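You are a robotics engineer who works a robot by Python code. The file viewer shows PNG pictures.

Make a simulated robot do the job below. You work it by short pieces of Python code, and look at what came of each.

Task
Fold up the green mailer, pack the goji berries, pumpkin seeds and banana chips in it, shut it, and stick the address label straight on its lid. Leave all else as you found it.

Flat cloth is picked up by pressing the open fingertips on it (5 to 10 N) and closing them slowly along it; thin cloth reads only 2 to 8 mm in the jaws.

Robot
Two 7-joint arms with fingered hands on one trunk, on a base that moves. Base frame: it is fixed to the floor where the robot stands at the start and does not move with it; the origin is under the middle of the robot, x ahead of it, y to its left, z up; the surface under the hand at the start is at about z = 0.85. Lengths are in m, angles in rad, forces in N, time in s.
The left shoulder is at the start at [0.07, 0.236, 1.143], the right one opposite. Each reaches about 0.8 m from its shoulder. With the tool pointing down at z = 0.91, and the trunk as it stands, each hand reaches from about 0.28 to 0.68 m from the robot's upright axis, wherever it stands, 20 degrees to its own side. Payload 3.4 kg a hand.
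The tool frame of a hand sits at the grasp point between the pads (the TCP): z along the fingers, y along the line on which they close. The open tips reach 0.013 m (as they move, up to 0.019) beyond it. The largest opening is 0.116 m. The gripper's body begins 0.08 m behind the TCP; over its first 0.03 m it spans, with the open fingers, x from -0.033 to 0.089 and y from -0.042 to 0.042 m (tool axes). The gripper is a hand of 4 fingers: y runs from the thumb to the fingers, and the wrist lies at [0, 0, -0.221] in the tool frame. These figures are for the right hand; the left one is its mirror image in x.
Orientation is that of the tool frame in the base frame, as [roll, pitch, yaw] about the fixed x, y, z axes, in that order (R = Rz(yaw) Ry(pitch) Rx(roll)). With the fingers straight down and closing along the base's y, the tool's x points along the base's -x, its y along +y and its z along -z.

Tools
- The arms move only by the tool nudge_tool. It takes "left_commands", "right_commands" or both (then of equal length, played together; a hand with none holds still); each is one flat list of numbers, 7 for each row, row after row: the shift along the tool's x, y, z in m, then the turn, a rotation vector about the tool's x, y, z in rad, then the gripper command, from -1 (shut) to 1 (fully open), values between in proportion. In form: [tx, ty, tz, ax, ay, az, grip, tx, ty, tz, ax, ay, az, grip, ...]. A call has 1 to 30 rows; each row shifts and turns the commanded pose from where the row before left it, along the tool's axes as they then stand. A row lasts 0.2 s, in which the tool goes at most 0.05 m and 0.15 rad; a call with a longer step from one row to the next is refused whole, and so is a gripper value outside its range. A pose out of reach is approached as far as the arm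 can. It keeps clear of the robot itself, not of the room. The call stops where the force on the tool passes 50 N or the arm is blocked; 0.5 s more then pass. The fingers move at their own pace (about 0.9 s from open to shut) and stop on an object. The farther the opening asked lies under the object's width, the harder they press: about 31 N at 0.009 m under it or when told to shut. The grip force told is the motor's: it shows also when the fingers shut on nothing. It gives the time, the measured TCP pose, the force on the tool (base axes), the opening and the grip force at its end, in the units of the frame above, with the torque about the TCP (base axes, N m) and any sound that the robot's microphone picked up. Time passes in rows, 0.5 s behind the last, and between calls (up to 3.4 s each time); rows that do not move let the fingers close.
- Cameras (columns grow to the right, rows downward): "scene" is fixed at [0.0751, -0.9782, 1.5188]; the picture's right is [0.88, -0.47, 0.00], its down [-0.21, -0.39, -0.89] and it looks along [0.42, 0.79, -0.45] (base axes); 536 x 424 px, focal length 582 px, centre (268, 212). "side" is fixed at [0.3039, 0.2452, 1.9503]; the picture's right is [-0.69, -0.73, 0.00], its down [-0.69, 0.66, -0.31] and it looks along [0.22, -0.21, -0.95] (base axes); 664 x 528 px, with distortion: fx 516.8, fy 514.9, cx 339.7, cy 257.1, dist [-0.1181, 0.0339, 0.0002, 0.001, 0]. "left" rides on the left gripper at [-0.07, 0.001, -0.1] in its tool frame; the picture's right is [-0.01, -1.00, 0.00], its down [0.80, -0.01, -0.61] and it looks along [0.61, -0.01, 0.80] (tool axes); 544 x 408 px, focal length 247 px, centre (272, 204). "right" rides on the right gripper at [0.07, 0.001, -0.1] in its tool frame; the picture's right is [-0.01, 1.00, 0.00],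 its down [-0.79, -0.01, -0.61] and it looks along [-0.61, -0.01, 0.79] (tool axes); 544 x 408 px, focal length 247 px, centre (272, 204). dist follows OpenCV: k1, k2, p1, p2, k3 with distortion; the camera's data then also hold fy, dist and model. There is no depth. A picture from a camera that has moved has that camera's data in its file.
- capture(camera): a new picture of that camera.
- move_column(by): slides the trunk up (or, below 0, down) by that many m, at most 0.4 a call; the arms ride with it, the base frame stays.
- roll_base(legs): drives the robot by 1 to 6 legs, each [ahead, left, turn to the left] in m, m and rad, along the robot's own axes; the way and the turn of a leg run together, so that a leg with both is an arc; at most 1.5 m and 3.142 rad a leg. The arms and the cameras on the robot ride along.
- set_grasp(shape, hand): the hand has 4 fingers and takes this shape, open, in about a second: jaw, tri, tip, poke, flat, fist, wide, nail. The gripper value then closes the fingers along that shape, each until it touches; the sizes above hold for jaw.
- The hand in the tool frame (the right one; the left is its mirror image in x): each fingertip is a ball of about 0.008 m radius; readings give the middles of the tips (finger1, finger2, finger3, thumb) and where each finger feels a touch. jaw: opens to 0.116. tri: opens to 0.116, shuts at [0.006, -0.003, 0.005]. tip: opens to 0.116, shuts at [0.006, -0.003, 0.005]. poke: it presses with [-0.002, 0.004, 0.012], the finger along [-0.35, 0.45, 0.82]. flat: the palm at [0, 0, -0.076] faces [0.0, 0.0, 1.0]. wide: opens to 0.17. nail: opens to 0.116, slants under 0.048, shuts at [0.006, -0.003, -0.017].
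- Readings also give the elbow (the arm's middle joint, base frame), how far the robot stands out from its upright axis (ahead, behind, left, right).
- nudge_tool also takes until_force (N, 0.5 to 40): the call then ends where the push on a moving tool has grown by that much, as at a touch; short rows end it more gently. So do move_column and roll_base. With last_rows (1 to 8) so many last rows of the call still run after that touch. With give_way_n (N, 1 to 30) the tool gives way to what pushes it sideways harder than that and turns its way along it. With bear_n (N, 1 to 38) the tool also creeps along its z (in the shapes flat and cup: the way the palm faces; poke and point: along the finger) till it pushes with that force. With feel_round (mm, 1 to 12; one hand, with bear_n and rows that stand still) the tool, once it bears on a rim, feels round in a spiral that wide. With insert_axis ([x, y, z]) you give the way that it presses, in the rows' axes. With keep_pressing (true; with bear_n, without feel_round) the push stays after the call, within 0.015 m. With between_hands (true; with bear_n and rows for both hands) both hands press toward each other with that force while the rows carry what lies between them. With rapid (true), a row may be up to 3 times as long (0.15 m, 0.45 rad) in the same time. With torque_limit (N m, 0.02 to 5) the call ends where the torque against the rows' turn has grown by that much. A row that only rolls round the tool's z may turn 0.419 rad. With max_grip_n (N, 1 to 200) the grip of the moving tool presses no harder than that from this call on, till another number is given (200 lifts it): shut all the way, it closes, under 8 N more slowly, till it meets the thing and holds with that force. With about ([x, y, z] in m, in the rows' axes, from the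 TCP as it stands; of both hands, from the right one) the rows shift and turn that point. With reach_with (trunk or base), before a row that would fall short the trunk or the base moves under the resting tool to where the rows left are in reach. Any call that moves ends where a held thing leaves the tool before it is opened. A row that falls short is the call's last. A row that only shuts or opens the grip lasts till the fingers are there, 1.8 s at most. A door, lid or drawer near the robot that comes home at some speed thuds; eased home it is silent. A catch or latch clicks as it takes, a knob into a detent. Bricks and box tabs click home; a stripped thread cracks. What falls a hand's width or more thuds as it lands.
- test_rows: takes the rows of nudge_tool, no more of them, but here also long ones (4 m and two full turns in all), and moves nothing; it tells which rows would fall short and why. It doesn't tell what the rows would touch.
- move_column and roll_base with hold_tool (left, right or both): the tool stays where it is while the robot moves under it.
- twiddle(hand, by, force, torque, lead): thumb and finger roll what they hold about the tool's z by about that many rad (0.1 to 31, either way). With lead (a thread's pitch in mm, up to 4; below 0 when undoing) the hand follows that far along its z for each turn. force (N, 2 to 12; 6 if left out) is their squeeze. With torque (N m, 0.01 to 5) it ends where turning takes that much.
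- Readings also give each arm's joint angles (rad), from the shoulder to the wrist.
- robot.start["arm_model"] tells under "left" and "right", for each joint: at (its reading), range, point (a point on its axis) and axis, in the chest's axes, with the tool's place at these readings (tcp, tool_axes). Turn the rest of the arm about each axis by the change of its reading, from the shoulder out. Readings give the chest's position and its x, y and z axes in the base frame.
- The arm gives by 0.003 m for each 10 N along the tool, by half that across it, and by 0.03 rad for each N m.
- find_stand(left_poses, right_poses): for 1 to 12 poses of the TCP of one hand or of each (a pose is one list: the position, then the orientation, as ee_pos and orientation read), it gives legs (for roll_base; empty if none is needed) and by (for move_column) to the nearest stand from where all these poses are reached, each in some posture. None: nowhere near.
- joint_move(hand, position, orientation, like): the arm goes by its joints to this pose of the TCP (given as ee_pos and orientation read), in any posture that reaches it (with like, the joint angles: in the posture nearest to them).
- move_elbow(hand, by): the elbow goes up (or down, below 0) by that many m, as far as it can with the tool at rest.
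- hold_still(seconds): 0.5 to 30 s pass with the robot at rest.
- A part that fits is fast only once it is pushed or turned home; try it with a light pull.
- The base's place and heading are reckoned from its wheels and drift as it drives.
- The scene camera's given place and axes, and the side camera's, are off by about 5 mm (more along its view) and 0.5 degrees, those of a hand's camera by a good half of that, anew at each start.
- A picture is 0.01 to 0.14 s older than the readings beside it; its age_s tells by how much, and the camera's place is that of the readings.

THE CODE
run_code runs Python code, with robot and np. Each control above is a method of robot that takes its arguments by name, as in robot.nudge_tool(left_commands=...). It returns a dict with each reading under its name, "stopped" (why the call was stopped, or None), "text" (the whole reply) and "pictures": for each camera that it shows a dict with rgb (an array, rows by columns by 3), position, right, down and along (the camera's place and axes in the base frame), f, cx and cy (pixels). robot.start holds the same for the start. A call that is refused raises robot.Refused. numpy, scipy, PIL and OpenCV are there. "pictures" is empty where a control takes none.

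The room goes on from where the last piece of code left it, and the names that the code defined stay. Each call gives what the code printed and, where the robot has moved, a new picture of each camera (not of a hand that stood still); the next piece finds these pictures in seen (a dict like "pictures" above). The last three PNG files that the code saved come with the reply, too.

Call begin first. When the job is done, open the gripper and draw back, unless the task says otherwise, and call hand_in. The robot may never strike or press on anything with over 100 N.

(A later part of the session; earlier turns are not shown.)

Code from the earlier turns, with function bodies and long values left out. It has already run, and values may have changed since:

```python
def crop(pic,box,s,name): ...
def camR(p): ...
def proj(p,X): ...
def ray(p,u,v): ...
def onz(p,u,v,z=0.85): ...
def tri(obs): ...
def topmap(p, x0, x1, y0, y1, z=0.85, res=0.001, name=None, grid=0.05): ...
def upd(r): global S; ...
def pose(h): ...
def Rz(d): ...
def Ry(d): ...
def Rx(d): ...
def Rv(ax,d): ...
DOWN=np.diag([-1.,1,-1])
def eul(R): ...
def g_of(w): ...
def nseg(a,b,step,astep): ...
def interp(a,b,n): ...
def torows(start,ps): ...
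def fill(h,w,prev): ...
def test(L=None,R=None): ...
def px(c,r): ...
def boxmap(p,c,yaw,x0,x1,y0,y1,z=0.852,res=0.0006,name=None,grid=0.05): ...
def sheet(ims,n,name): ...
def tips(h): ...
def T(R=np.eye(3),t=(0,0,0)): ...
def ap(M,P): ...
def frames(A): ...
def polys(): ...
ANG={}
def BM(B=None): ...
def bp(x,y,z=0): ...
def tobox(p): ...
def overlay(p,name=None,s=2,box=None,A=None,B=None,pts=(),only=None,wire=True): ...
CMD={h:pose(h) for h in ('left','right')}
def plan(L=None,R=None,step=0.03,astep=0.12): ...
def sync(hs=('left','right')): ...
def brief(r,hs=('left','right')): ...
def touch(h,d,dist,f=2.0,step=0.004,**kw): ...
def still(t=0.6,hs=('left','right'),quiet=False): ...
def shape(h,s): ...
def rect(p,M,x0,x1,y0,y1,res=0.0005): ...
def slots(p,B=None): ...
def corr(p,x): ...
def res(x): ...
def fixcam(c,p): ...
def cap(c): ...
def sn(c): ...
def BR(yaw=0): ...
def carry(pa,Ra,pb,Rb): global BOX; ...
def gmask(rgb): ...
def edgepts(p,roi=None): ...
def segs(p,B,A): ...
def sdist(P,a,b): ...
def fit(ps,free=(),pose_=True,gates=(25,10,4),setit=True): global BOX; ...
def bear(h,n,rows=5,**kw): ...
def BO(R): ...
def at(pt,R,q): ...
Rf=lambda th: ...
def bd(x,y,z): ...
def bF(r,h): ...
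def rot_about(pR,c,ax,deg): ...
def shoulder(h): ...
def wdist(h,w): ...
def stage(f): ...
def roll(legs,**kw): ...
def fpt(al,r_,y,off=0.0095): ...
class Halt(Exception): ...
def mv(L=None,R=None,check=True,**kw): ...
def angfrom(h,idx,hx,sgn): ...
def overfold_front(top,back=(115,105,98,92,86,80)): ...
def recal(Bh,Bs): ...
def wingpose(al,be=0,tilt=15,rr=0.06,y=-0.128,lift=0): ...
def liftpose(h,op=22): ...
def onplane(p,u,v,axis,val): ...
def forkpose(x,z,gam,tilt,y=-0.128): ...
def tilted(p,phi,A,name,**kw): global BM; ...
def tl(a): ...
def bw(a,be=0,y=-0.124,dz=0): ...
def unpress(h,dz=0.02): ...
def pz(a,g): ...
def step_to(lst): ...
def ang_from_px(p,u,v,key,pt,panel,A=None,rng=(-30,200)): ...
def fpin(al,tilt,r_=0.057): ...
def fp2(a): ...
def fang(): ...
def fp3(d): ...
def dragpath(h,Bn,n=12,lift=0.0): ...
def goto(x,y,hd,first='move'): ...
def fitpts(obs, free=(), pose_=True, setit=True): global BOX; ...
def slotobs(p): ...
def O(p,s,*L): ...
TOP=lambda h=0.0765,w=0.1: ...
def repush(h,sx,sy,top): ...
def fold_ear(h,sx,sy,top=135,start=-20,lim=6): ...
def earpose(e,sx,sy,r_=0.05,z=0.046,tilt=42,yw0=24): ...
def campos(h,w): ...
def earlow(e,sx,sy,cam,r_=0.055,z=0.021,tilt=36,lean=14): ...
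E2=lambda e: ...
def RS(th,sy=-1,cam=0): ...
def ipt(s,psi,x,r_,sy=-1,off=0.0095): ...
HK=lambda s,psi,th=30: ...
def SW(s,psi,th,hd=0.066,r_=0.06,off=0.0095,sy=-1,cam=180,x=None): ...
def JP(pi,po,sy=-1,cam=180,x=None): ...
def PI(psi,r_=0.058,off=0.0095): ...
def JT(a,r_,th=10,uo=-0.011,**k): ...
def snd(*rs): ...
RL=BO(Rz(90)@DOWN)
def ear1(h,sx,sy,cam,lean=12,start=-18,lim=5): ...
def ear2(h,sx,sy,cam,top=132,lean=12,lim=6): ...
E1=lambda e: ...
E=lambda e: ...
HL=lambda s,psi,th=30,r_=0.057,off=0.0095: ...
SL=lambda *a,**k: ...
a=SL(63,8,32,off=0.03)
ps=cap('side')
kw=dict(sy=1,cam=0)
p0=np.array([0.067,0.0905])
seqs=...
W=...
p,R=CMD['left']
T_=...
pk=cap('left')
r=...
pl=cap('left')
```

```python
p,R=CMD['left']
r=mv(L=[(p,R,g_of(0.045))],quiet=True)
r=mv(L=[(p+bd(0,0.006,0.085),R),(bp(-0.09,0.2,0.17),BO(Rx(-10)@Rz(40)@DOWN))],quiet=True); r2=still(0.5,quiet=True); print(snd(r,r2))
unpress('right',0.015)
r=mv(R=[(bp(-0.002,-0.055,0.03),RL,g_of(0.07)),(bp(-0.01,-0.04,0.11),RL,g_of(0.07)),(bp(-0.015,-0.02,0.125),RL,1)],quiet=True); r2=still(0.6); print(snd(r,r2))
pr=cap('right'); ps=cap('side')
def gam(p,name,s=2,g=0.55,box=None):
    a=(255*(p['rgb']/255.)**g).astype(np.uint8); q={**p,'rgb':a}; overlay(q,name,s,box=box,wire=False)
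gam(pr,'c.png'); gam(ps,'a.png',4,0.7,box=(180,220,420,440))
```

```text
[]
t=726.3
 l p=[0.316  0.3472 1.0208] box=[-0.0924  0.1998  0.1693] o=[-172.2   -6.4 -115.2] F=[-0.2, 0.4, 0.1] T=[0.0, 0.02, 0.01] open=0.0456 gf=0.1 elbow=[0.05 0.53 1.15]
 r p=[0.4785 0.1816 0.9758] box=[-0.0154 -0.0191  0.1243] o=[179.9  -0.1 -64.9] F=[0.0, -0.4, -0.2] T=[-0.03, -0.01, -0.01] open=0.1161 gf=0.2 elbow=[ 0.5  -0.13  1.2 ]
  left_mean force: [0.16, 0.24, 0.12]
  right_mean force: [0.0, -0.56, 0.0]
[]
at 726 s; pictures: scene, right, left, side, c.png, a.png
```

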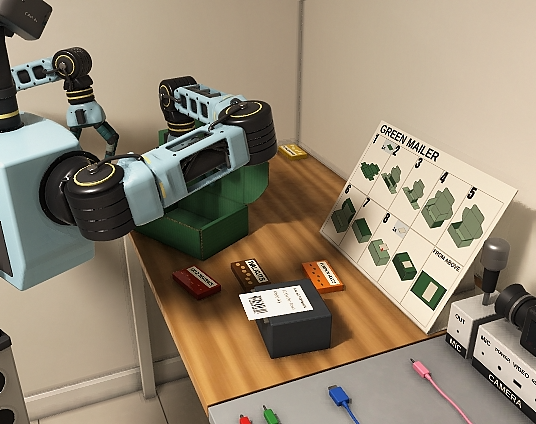

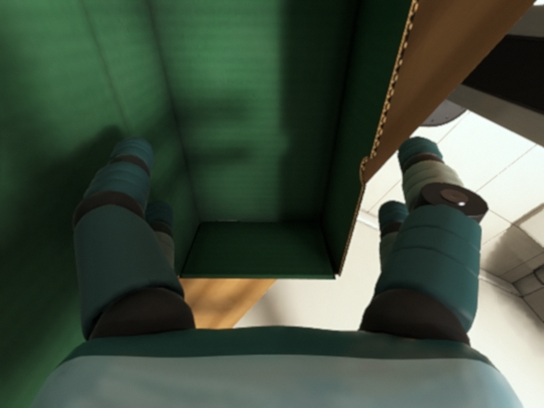

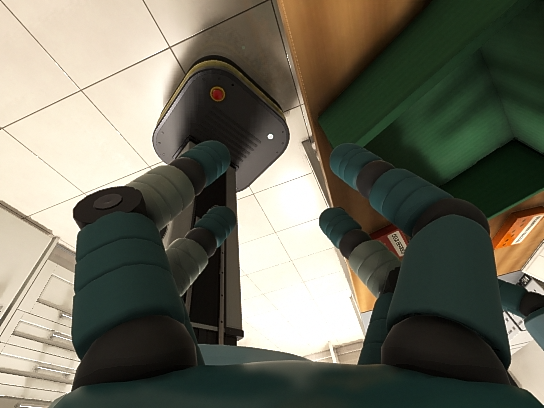

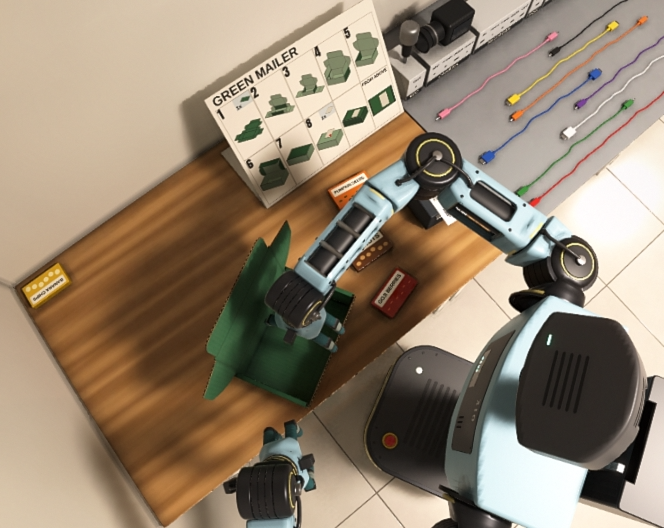

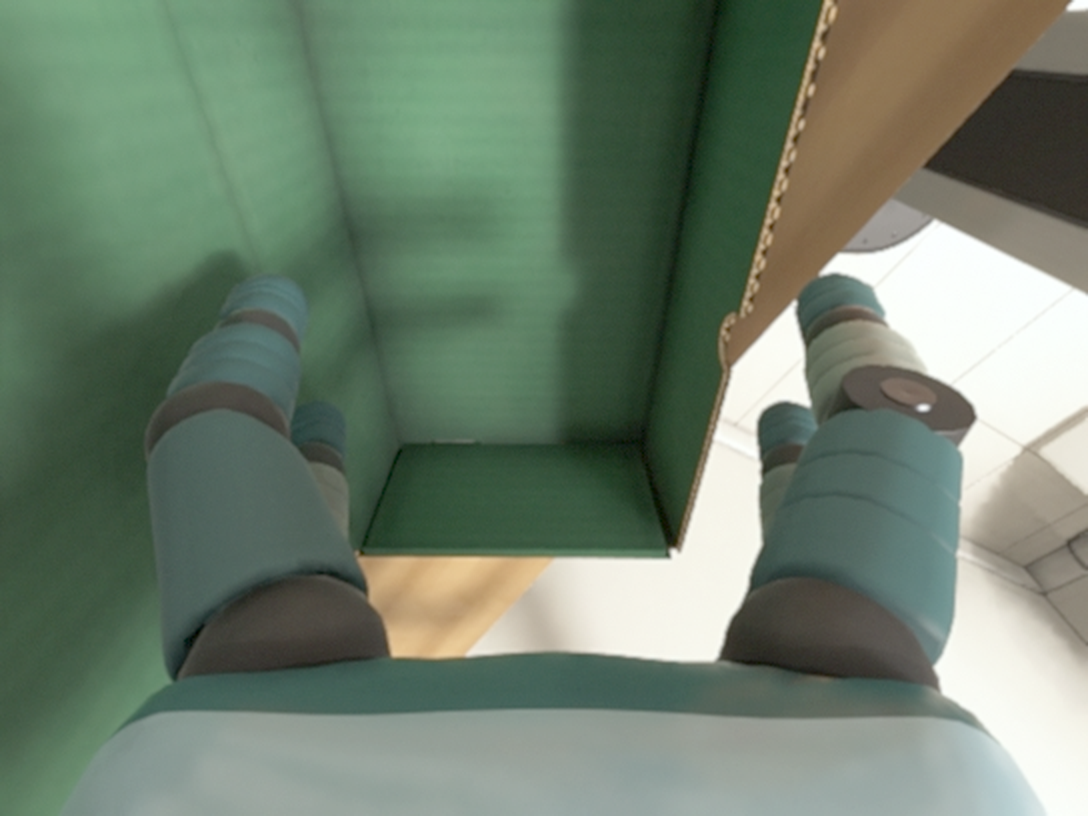

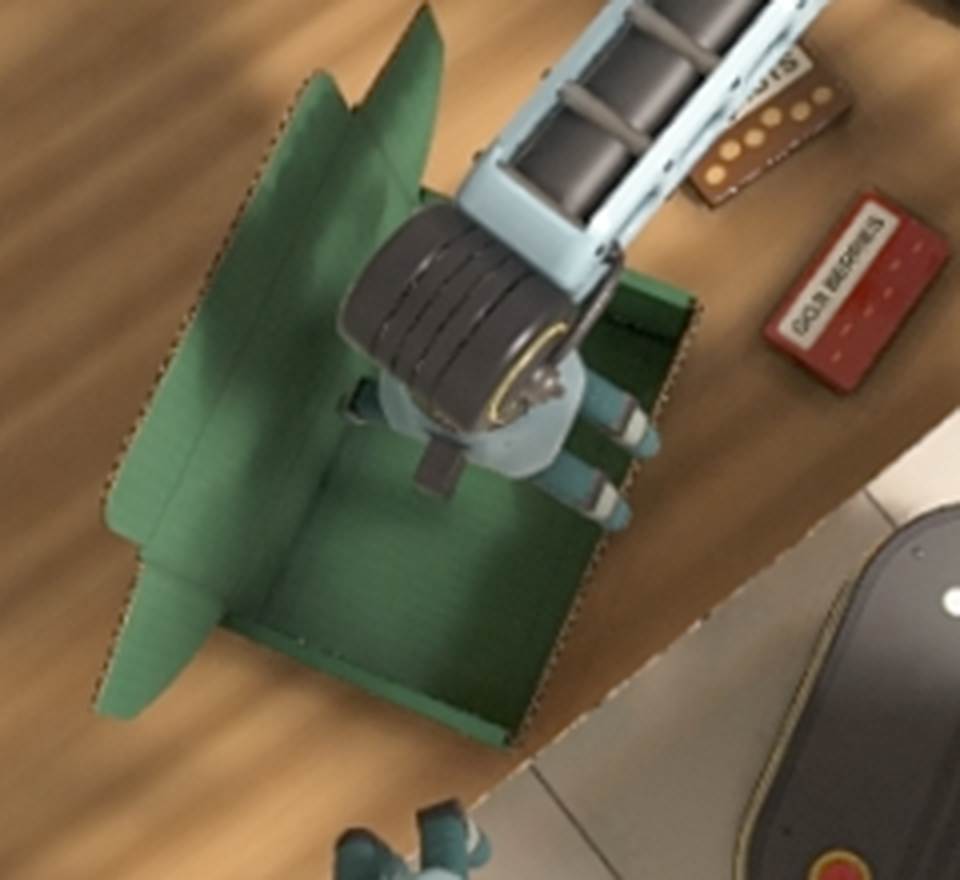

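```python
ANG.update(eFL=90,eBL=90,front=87,back=90,lid=-2)
Rg=Rz(191)@DOWN
r=mv(R=[(bp(-0.06,-0.06,0.15),RL,1),(np.array([0.44,0.0,1.0]),Rz(150)@DOWN),(np.array([0.418,-0.024,0.95]),Rg)],quiet=True); r2=still(0.6)
pr=cap('right'); ps=cap('side')
overlay(pr,'c.png',2)
topmap(pr,0.36,0.48,-0.10,0.05,z=0.868,res=0.0002,name='b.png',grid=0.02)
```

```text
t=730.4
 l p=[0.3179 0.347  1.0214] box=[-0.0907  0.1988  0.1699] o=[-172.3   -6.4 -115.2] F=[0.4, 0.5, -0.1] T=[-0.02, 0.01, -0.01] open=0.0456 gf=0.2 elbow=[0.05 0.53 1.15]
 r p=[ 0.4164 -0.0227  0.9491] box=[-0.1583 -0.1778  0.0976] o=[-179.9    0.1   11.2] F=[0.3, 0.3, 0.5] T=[0.01, -0.04, -0.01] open=0.1161 gf=0.1 elbow=[ 0.46 -0.33  1.16]
  left_mean force: [0.46, -0.37, -0.2]
  right_mean force: [0.3, 0.25, 0.01]
at 730 s; pictures: scene, right, side, c.png, b.png
```

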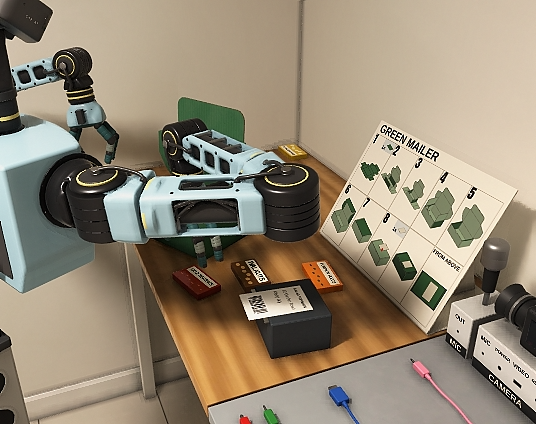

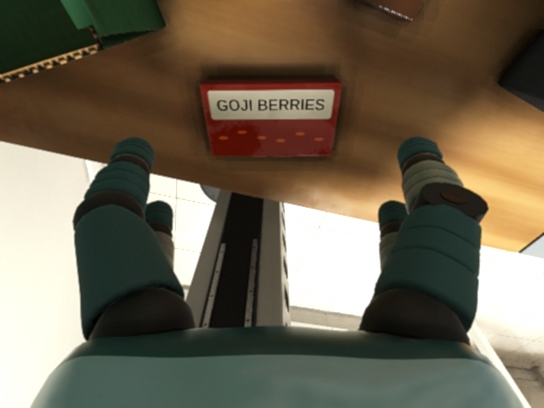

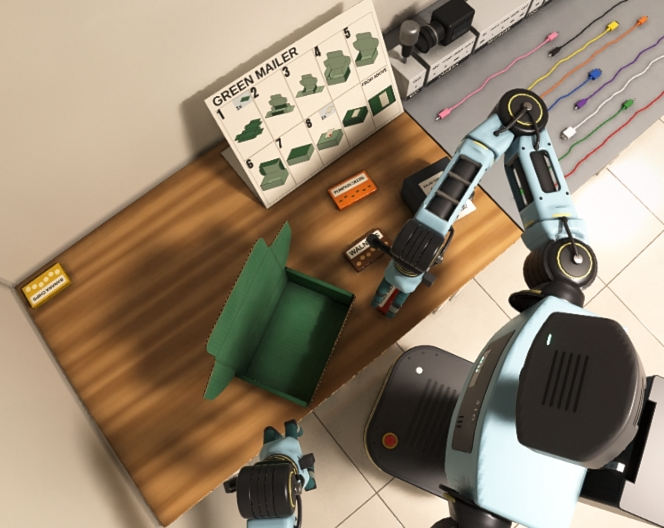

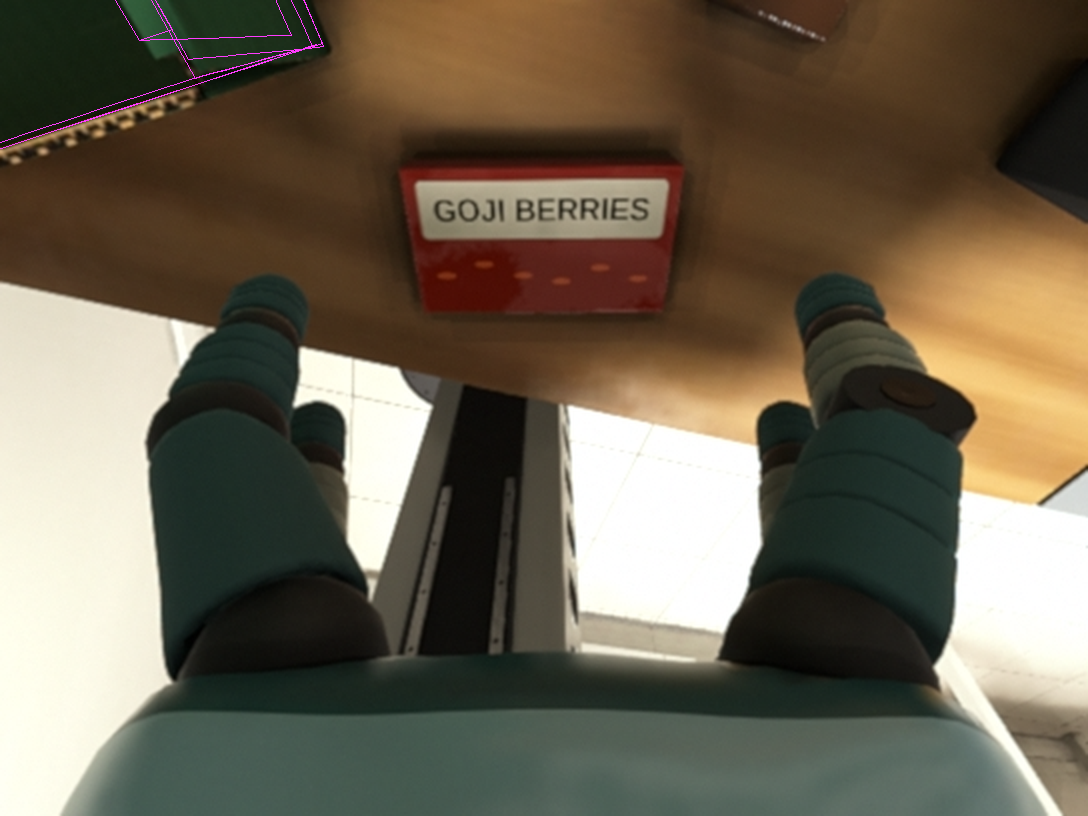

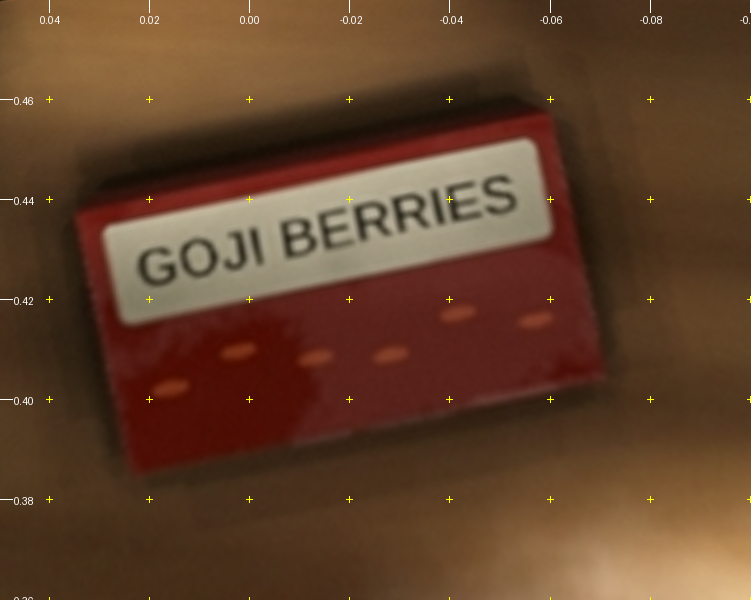

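```python
for z in (0.864,0.868,0.872): print(z,onz(pr,400/2,166/2,z).round(4),onz(pr,684/2,165/2,z).round(4))
print(onz(pr,412/2,153/2,0.85).round(4),onz(pr,672/2,152/2,0.85).round(4))
c=np.array([0.4211,-0.0183,0]); Rg=Rz(191.7)@DOWN
r=mv(R=[(c+[0,0,0.90],Rg,1)],quiet=True); r2=still(0.5,quiet=True); print(tips('right').round(4))
pk=cap('right'); overlay(pk,'b.png',2,wire=False)
r=mv(R=[(c+[0,0,0.8665],Rg,1)],quiet=True,until_force=4,step=0.005); r2=still(0.5); print(tips('right').round(4))
r=mv(R=[(CMD['right'][0],Rg,-1)],quiet=True,max_grip_n=12); r2=still(0.8)
pr=cap('right'); overlay(pr,'c.png',2,wire=False)
```

```text
0.864 [0.4375 0.0357 0.864 ] [ 0.4573 -0.0609  0.864 ]
0.868 [0.4386 0.0348 0.868 ] [ 0.4579 -0.0598  0.868 ]
0.872 [0.4396 0.0339 0.872 ] [ 0.4585 -0.0586  0.872 ]
[0.4393 0.0346 0.85  ] [ 0.4585 -0.0591  0.85  ]
[[ 0.451  -0.0817  0.8935]
 [ 0.4137 -0.0895  0.8936]
 [ 0.3862  0.0401  0.8949]
 [ 0.4234  0.0475  0.8942]]
t=734.3
 l p=[0.3179 0.347  1.0214] box=[-0.0907  0.1988  0.1699] o=[-172.3   -6.4 -115.2] F=[0.2, -0.2, -0.3] T=[-0.01, 0.0, 0.01] open=0.0456 gf=0.1 elbow=[0.05 0.53 1.15]
 r p=[ 0.4215 -0.021   0.8667] box=[-0.153  -0.1784  0.0152] o=[-179.9   -0.1   11.7] F=[0.0, -0.2, 1.6] T=[0.01, 0.02, 0.01] open=0.1161 gf=0.0 elbow=[ 0.47 -0.32  1.13]
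  left_mean force: [-0.12, -0.04, 0.19]
  right_mean force: [-0.06, 0.1, 0.03]
[[ 0.4539 -0.0817  0.8614]
 [ 0.4166 -0.0895  0.8615]
 [ 0.3891  0.0401  0.8628]
 [ 0.4263  0.0475  0.8621]]
t=736.5
 l p=[0.3179 0.347  1.0214] box=[-0.0907  0.1988  0.1699] o=[-172.3   -6.4 -115.2] F=[-0.5, -0.4, 1.1] T=[-0.04, 0.01, 0.0] open=0.0456 gf=0.0 elbow=[0.05 0.53 1.15]
 r p=[ 0.4216 -0.021   0.8667] box=[-0.1529 -0.1785  0.0152] o=[-179.9   -0.1   11.7] F=[-0.3, -0.2, 0.4] T=[0.0, 0.02, -0.01] open=0.0937 gf=11.3 elbow=[ 0.47 -0.32  1.13]
  left_mean force: [0.14, 0.07, -0.18]
  right_mean force: [-0.21, 0.22, 0.12]
  right_touch: [[0.0191, 0.0507, 0.0023], [-0.0194, 0.0502, 0.003], [-0.0197, -0.0491, 0.0037], [0.0193, -0.0482, 0.0035]]
at 737 s; pictures: scene, right, side, b.png, c.png
```

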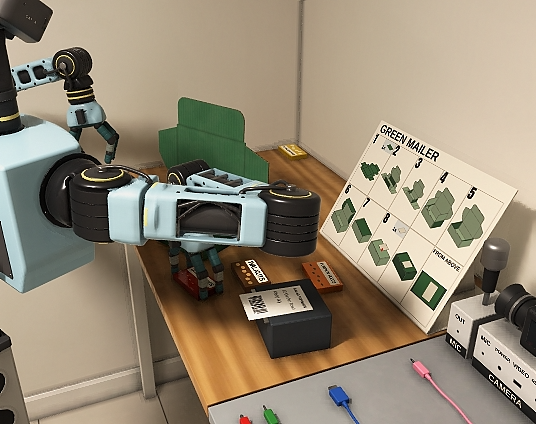

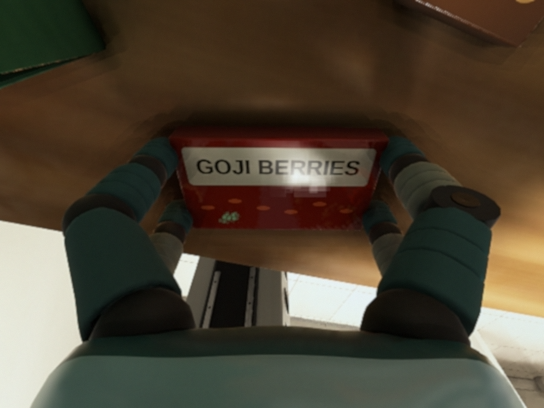

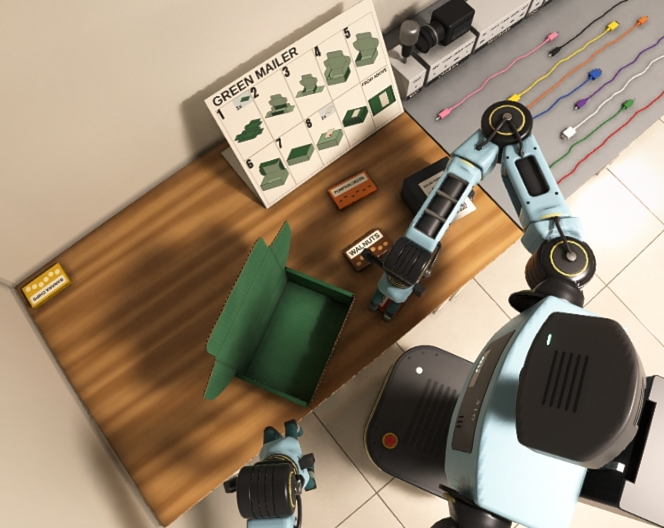

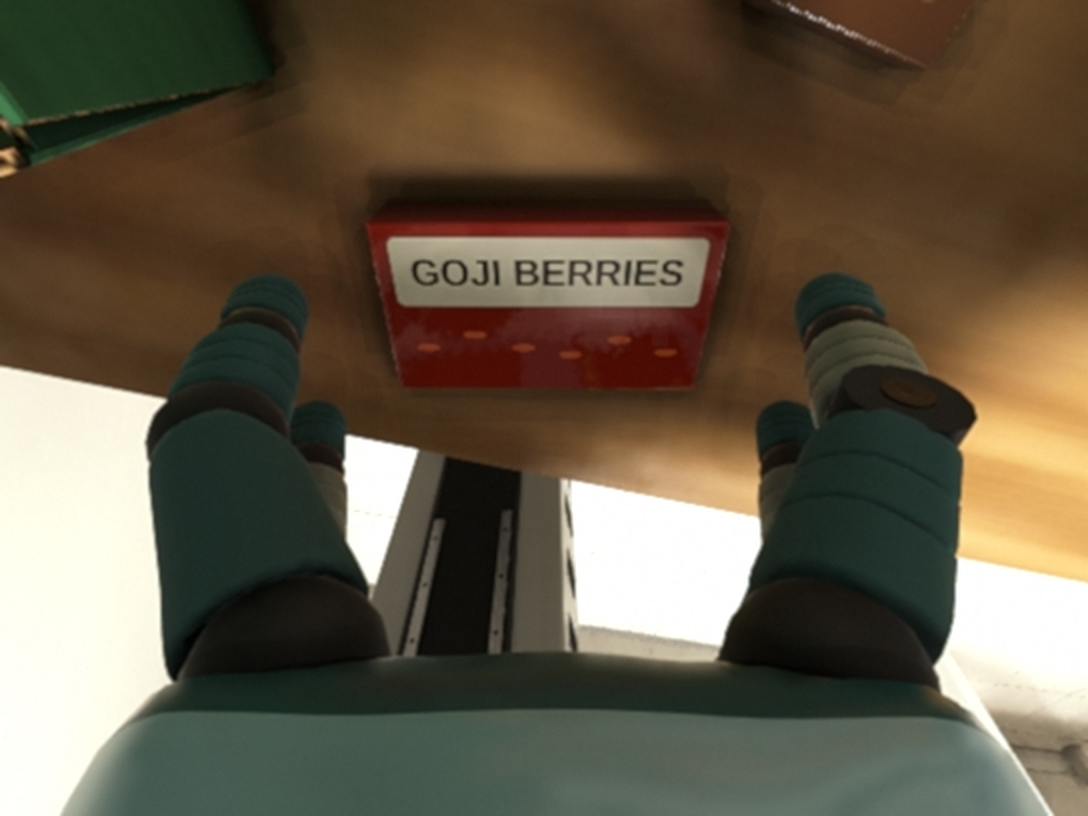

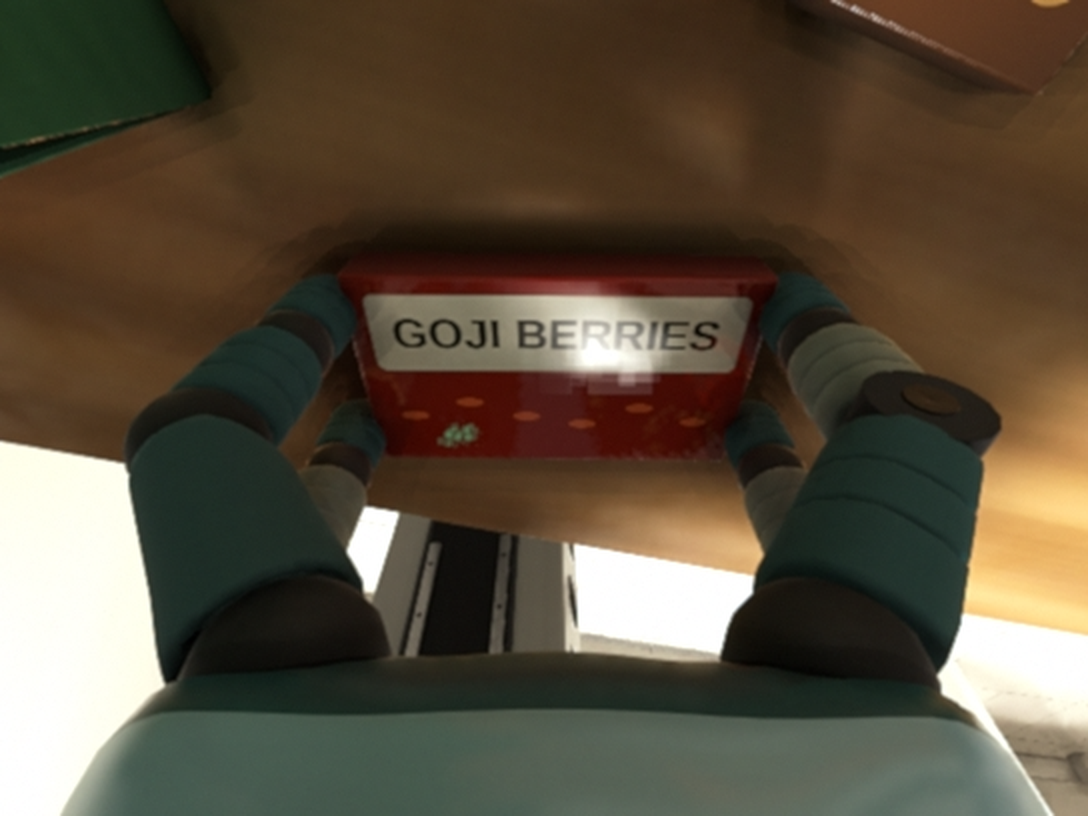

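```python
p,R=CMD['right']
r=mv(R=[(p+[0,0,0.02],R)],quiet=True,step=0.01); r2=still(0.5,quiet=True); print(r2['right_mean force'],r2['right_opening'])
r=mv(R=[(p+[0,0,0.125],R),(bp(-0.04,-0.10,0.135),BO(Rz(115)@DOWN)),(bp(-0.008,-0.06,0.125),RL)],quiet=True); r2=still(0.5,quiet=True); print(r2['right_opening'])
r=mv(R=[(bp(-0.001,-0.06,0.09),RL),(bp(0,-0.06,0.04),RL)],quiet=True,step=0.01); r2=still(0.5)
pr=cap('right'); ps=cap('side'); gam(pr,'c.png')
```

```text
[-0.13, -0.4, -0.36] 0.0937
0.0936
t=745.2
 l p=[0.317  0.3469 1.0221] box=[-0.0916  0.1991  0.1706] o=[-172.2   -6.4 -115.2] F=[-0.2, -0.6, -1.3] T=[0.03, 0.0, 0.05] open=0.0456 gf=0.1 elbow=[0.05 0.53 1.15]
 r p=[0.5097 0.1532 0.8921] box=[ 0.0008 -0.0581  0.0406] o=[-180.     0.4  -64.7] F=[0.1, 0.2, -0.2] T=[-0.03, 0.02, -0.03] open=0.0955 gf=12.1 elbow=[ 0.5  -0.15  1.15]
  left_mean force: [0.03, 0.47, -0.26]
  right_mean force: [-0.52, 0.03, -0.59]
  right_touch: [[0.0197, 0.05, 0.0032], [-0.0185, 0.0497, 0.0028], [-0.0188, -0.0487, 0.0041], [0.0194, -0.0474, 0.0035]]
at 745 s; pictures: scene, right, side, c.png
```

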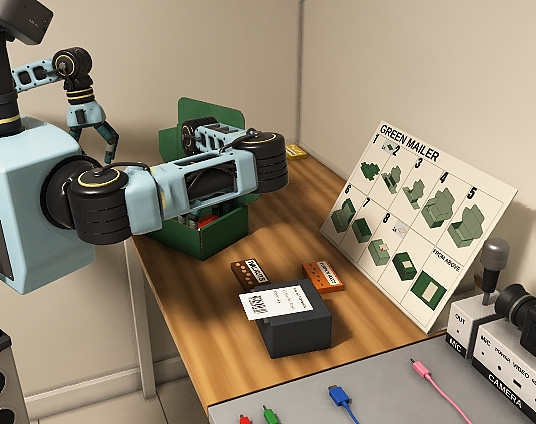

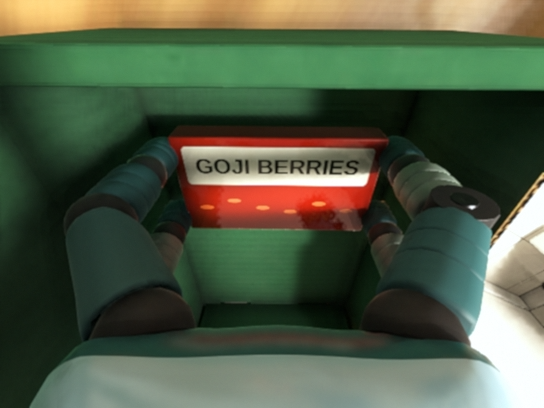

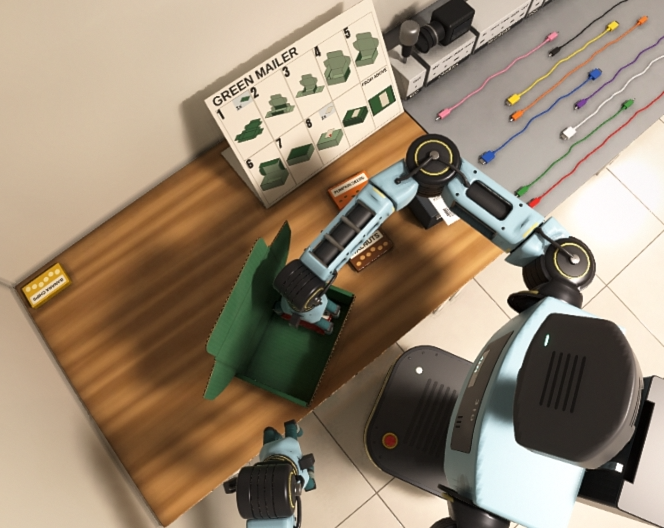

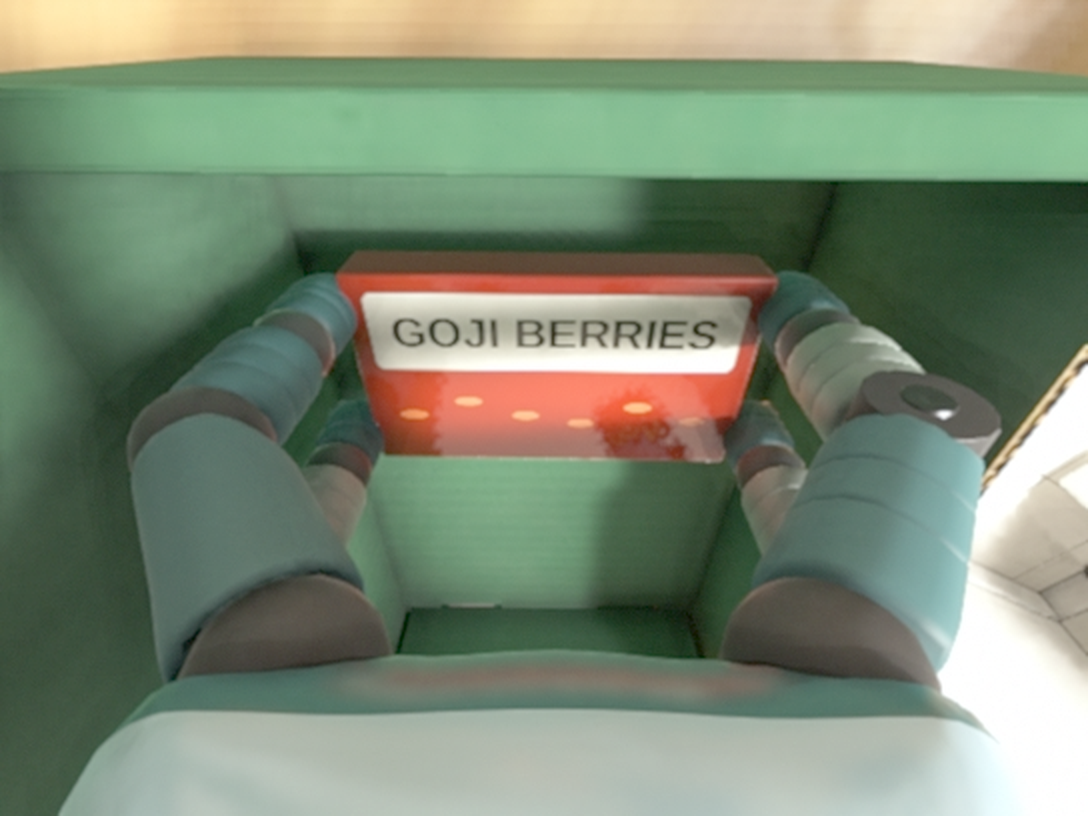

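```python
r=mv(R=[(bp(0,-0.063,0.03),RL)],quiet=True)
r=touch('right',[0,0,-1],0.018,f=2.5); r2=still(0.5,quiet=True); print(tobox(pose('right')[0]),r2['right_mean force'])
r=mv(R=[(CMD['right'][0]+[0,0,0.0005],RL,g_of(0.107))],quiet=True); r2=still(0.6,quiet=True); print(r2['right_opening'],r2.get('right_touch'))
r=mv(R=[(bp(0,-0.063,0.045),RL)],quiet=True,step=0.01)
r=mv(R=[(bp(-0.003,-0.063,0.1),RL),(bp(-0.015,-0.063,0.125),RL)],quiet=True); still(0.5,quiet=True)
pk=cap('right'); gam(pk,'b.png',g=0.7)
Rp=Rz(169)@DOWN
r=mv(R=[(bp(-0.04,-0.2,0.14),BO(Rz(100)@DOWN),1),(np.array([0.60,-0.1,0.985]),Rz(150)@DOWN),(np.array([0.65,-0.124,0.95]),Rp)],quiet=True); still(0.6)
pr=cap('right')
topmap(pr,0.60,0.72,-0.20,-0.05,z=0.868,res=0.0002,name='c.png',grid=0.02)
```

```text
t=747.6 STOP:stopped in row 5 (right hand): the force on the tool changed by as much as was asked; the commanded pose now lies on the row's line, as far along as t
 r p=[0.5104 0.1485 0.8698] box=[-0.0006 -0.0626  0.0183] o=[-179.9    0.4  -64.7] F=[-0.8, -1.2, -0.5] T=[0.0, -0.03, 0.04] open=0.0948 gf=11.7 elbow=[ 0.5  -0.16  1.14]
  right_touch: [[0.0186, 0.0491, 0.0033], [-0.0176, 0.0502, 0.0024], [-0.0193, -0.049, 0.004], [0.0188, -0.049, 0.0029]]
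[-0.0006 -0.0626  0.0183] [-0.07, -0.17, -0.57]
0.1071 None
t=756.7
 l p=[0.3173 0.346  1.0205] box=[-0.0917  0.1981  0.169 ] o=[-172.3   -6.4 -115.2] F=[0.1, -0.1, -0.2] T=[-0.01, 0.03, -0.04] open=0.0456 gf=0.1 elbow=[0.05 0.53 1.14]
 r p=[ 0.6499 -0.1215  0.9521] box=[ 0.0112 -0.3663  0.1006] o=[179.6  -0.3 -11.2] F=[-0.3, 0.7, 0.0] T=[-0.02, -0.03, -0.05] open=0.1158 gf=0.0 elbow=[ 0.44 -0.35  1.16]
  left_mean force: [-0.2, -0.01, -0.03]
  right_mean force: [0.15, -0.09, -0.41]
at 757 s; pictures: scene, right, side, b.png, c.png
```

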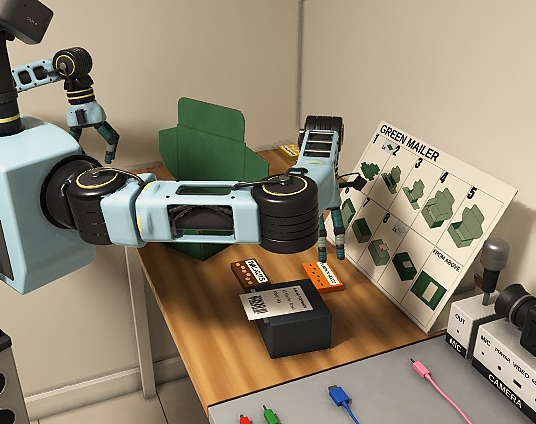

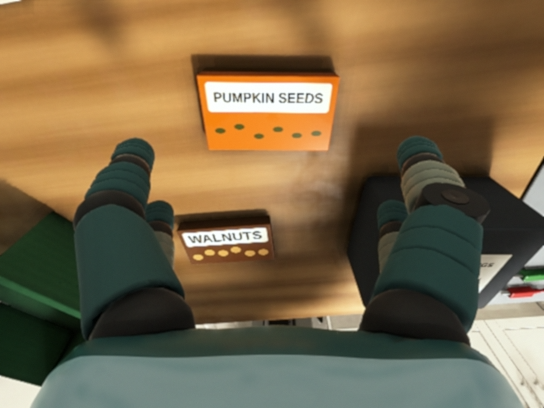

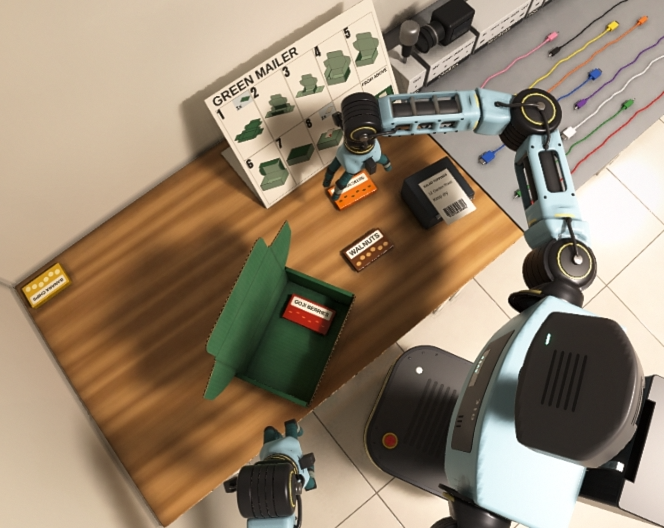

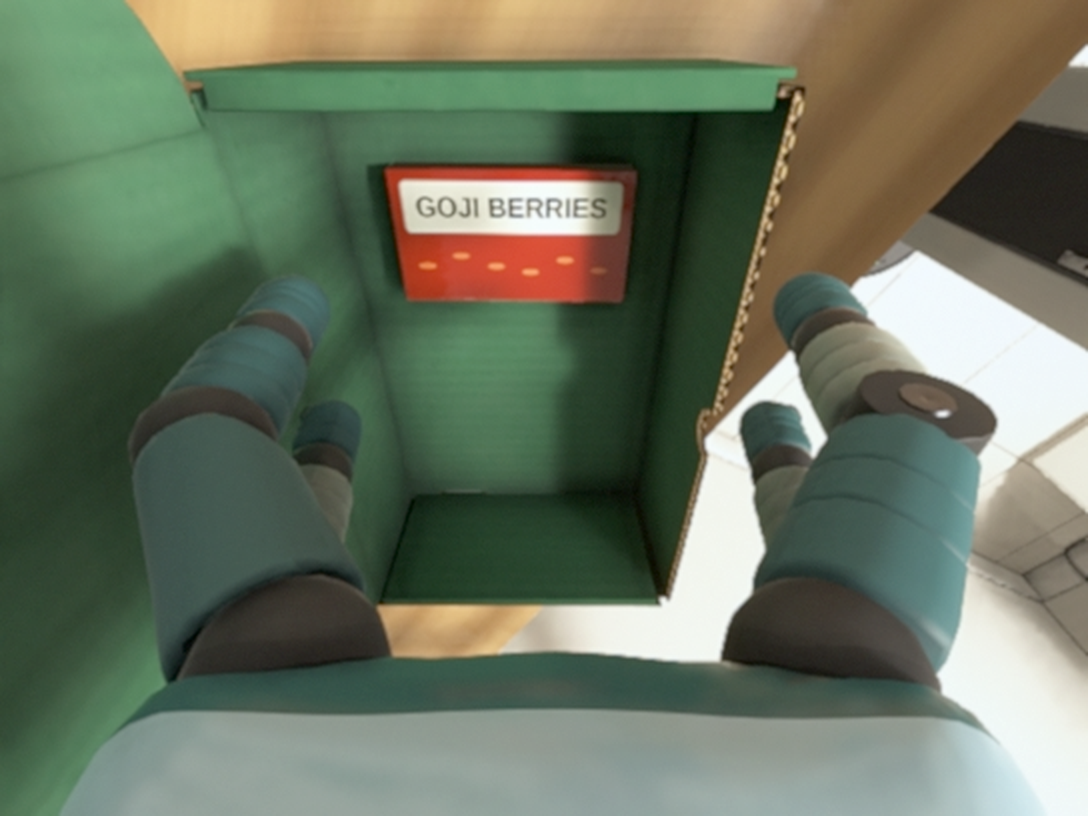

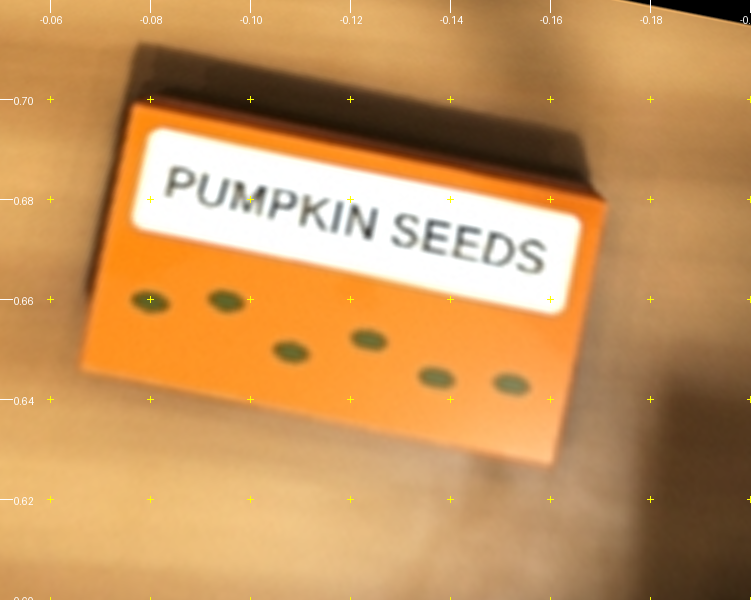

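```python
ps=sn('side'); pc=sn('scene')
print('sign foot',onz(ps,267,207).round(3),onz(ps,403,113).round(3))
print('sign top corners',tri([(ps,205,99),(pc,381,121)]))
c=np.array([0.663,-0.1186,0]); Rp=Rz(168.2)@DOWN
r=mv(R=[(c+[0,0,0.92],Rp,1)],quiet=True,until_force=4,step=0.006); r2=still(0.5,quiet=True); print(tips('right').round(4),r['stopped'])
if r['stopped']: raise Halt('stop')
r=mv(R=[(c+[0,0,0.8665],Rp,1)],quiet=True,until_force=4,step=0.005); r2=still(0.5); print(tips('right').round(4))
if r['stopped']: raise Halt('stop')
r=mv(R=[(CMD['right'][0],Rp,-1)],quiet=True,max_grip_n=12); r2=still(0.8)
```

```text
sign foot [0.767 0.05  0.85 ] [ 0.734 -0.364  0.85 ]
sign top corners (array([0.9098, 0.0414, 1.1115]), [array([0.7, 2.2]), array([ 1.6, -1.2])])
[[ 0.6685 -0.1836  0.9166]
 [ 0.6308 -0.1763  0.9169]
 [ 0.6572 -0.0475  0.9179]
 [ 0.6939 -0.0557  0.9174]] None
t=762.2
 l p=[0.3174 0.346  1.0205] box=[-0.0916  0.1981  0.169 ] o=[-172.3   -6.4 -115.2] F=[-1.1, -0.6, -0.5] T=[0.05, 0.03, 0.0] open=0.0456 gf=0.1 elbow=[0.05 0.53 1.14]
 r p=[ 0.6621 -0.119   0.8676] box=[ 0.0233 -0.3692  0.0161] o=[180.   -0.3 -11.6] F=[0.0, 0.4, 0.3] T=[0.04, -0.02, 0.0] open=0.1158 gf=0.0 elbow=[ 0.45 -0.34  1.13]
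  left_mean force: [0.18, -0.45, -0.28]
  right_mean force: [-0.1, 0.0, -0.03]
[[ 0.6679 -0.1865  0.8623]
 [ 0.6302 -0.1792  0.8626]
 [ 0.6566 -0.0504  0.8636]
 [ 0.6933 -0.0586  0.8631]]
t=764.5
 l p=[0.3174 0.346  1.0205] box=[-0.0916  0.1981  0.169 ] o=[-172.3   -6.4 -115.2] F=[-0.2, 0.3, 0.0] T=[0.01, 0.02, -0.02] open=0.0456 gf=0.0 elbow=[0.05 0.53 1.14]
 r p=[ 0.662  -0.119   0.8675] box=[ 0.0233 -0.3692  0.016 ] o=[180.   -0.3 -11.6] F=[0.2, 0.4, -1.1] T=[-0.03, 0.02, -0.01] open=0.0962 gf=12.1 elbow=[ 0.45 -0.34  1.13]
  left_mean force: [0.2, -0.04, -0.14]
  right_mean force: [0.05, 0.08, -0.13]
  right_touch: [[0.0188, 0.0512, 0.0031], [-0.0186, 0.0496, 0.0029], [-0.0191, -0.0496, 0.0035], [0.0182, -0.0487, 0.003]]
at 764 s; pictures: scene, right, side
```

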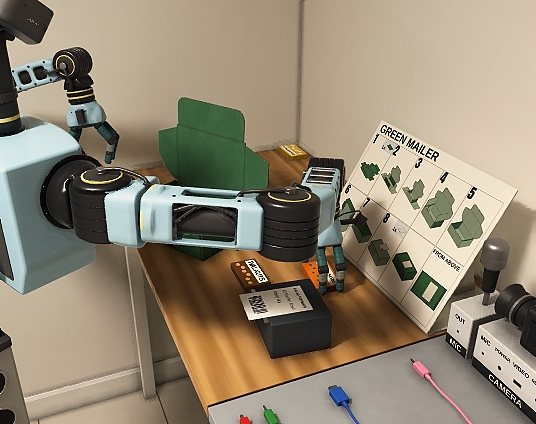

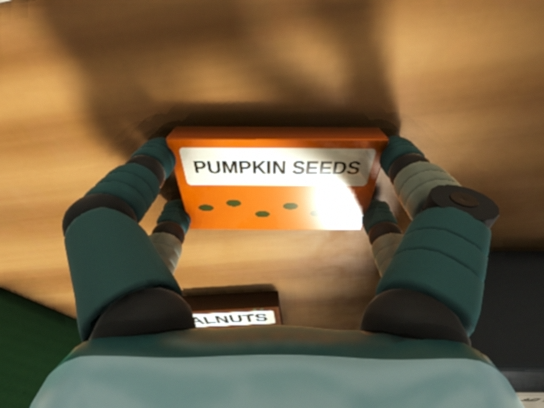

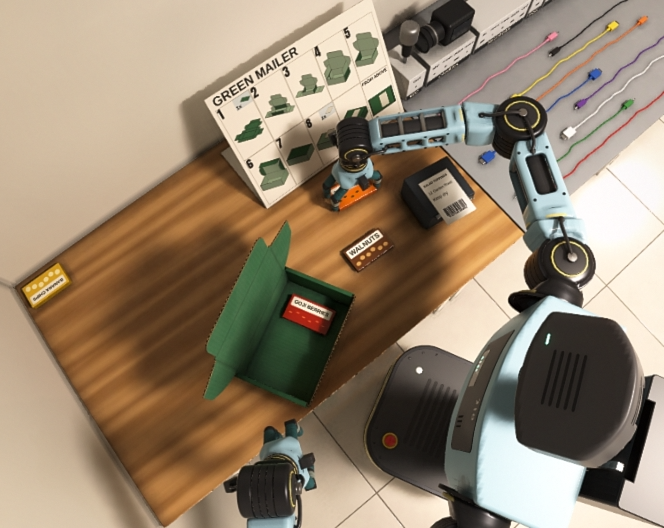

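```python
p,R=CMD['right']
r=mv(R=[(p+[0,0,0.02],R)],quiet=True,step=0.01)
r=mv(R=[(p+[0,0,0.125],R),(bp(-0.04,-0.25,0.14),BO(Rz(105)@DOWN)),(bp(-0.035,-0.12,0.135),RL),(bp(-0.01,-0.003,0.125),RL)],quiet=True); r2=still(0.5,quiet=True); print(r2['right_opening'])
r=mv(R=[(bp(-0.001,-0.002,0.09),RL),(bp(0,-0.002,0.045),RL)],quiet=True,step=0.01); r2=still(0.5,quiet=True); print(tobox(pose('right')[0]),r2['right_mean force'])
pk=cap('right'); gam(pk,'b.png',g=0.7)
r=touch('right',[0,0,-1],0.033,f=2.5); r2=still(0.5,quiet=True); z=tobox(pose('right')[0]); print(z,r2['right_mean force'])
if z[2]>0.023: raise Halt('high')
r=mv(R=[(CMD['right'][0]+[0,0,0.0005],RL,g_of(0.107))],quiet=True); r2=still(0.6,quiet=True); print(r2['right_opening'],r2.get('right_touch'))
r=mv(R=[(bp(0,-0.002,0.045),RL)],quiet=True,step=0.01)
r=mv(R=[(bp(-0.003,-0.005,0.1),RL),(bp(-0.018,-0.05,0.13),RL)],quiet=True); still(0.5,quiet=True)
pk=cap('right'); gam(pk,'c.png',g=0.7)
```

```text
0.0967
[-0.0003 -0.002   0.043 ] [0.15, 0.08, -0.91]
t=776.5 STOP:stopped in row 9 (right hand): the force on the tool changed by as much as was asked; the commanded pose now lies on the row's line, as far along as t
 r p=[0.4846 0.2051 0.8693] box=[ 0.0001 -0.0004  0.0178] o=[-180.    -0.3  -65. ] F=[0.2, 0.3, 1.0] T=[-0.01, -0.01, 0.0] open=0.0968 gf=11.8 elbow=[ 0.49 -0.1   1.14]
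  right_touch: [[0.0193, 0.0504, 0.0034], [-0.0193, 0.0506, 0.0029], [-0.0183, -0.0502, 0.0031], [0.0173, -0.0496, 0.003]]
[-0.     -0.0004  0.0179] [0.09, -0.45, 0.29]
0.1073 None
at 782 s; pictures: scene, right, side, b.png, c.png
```

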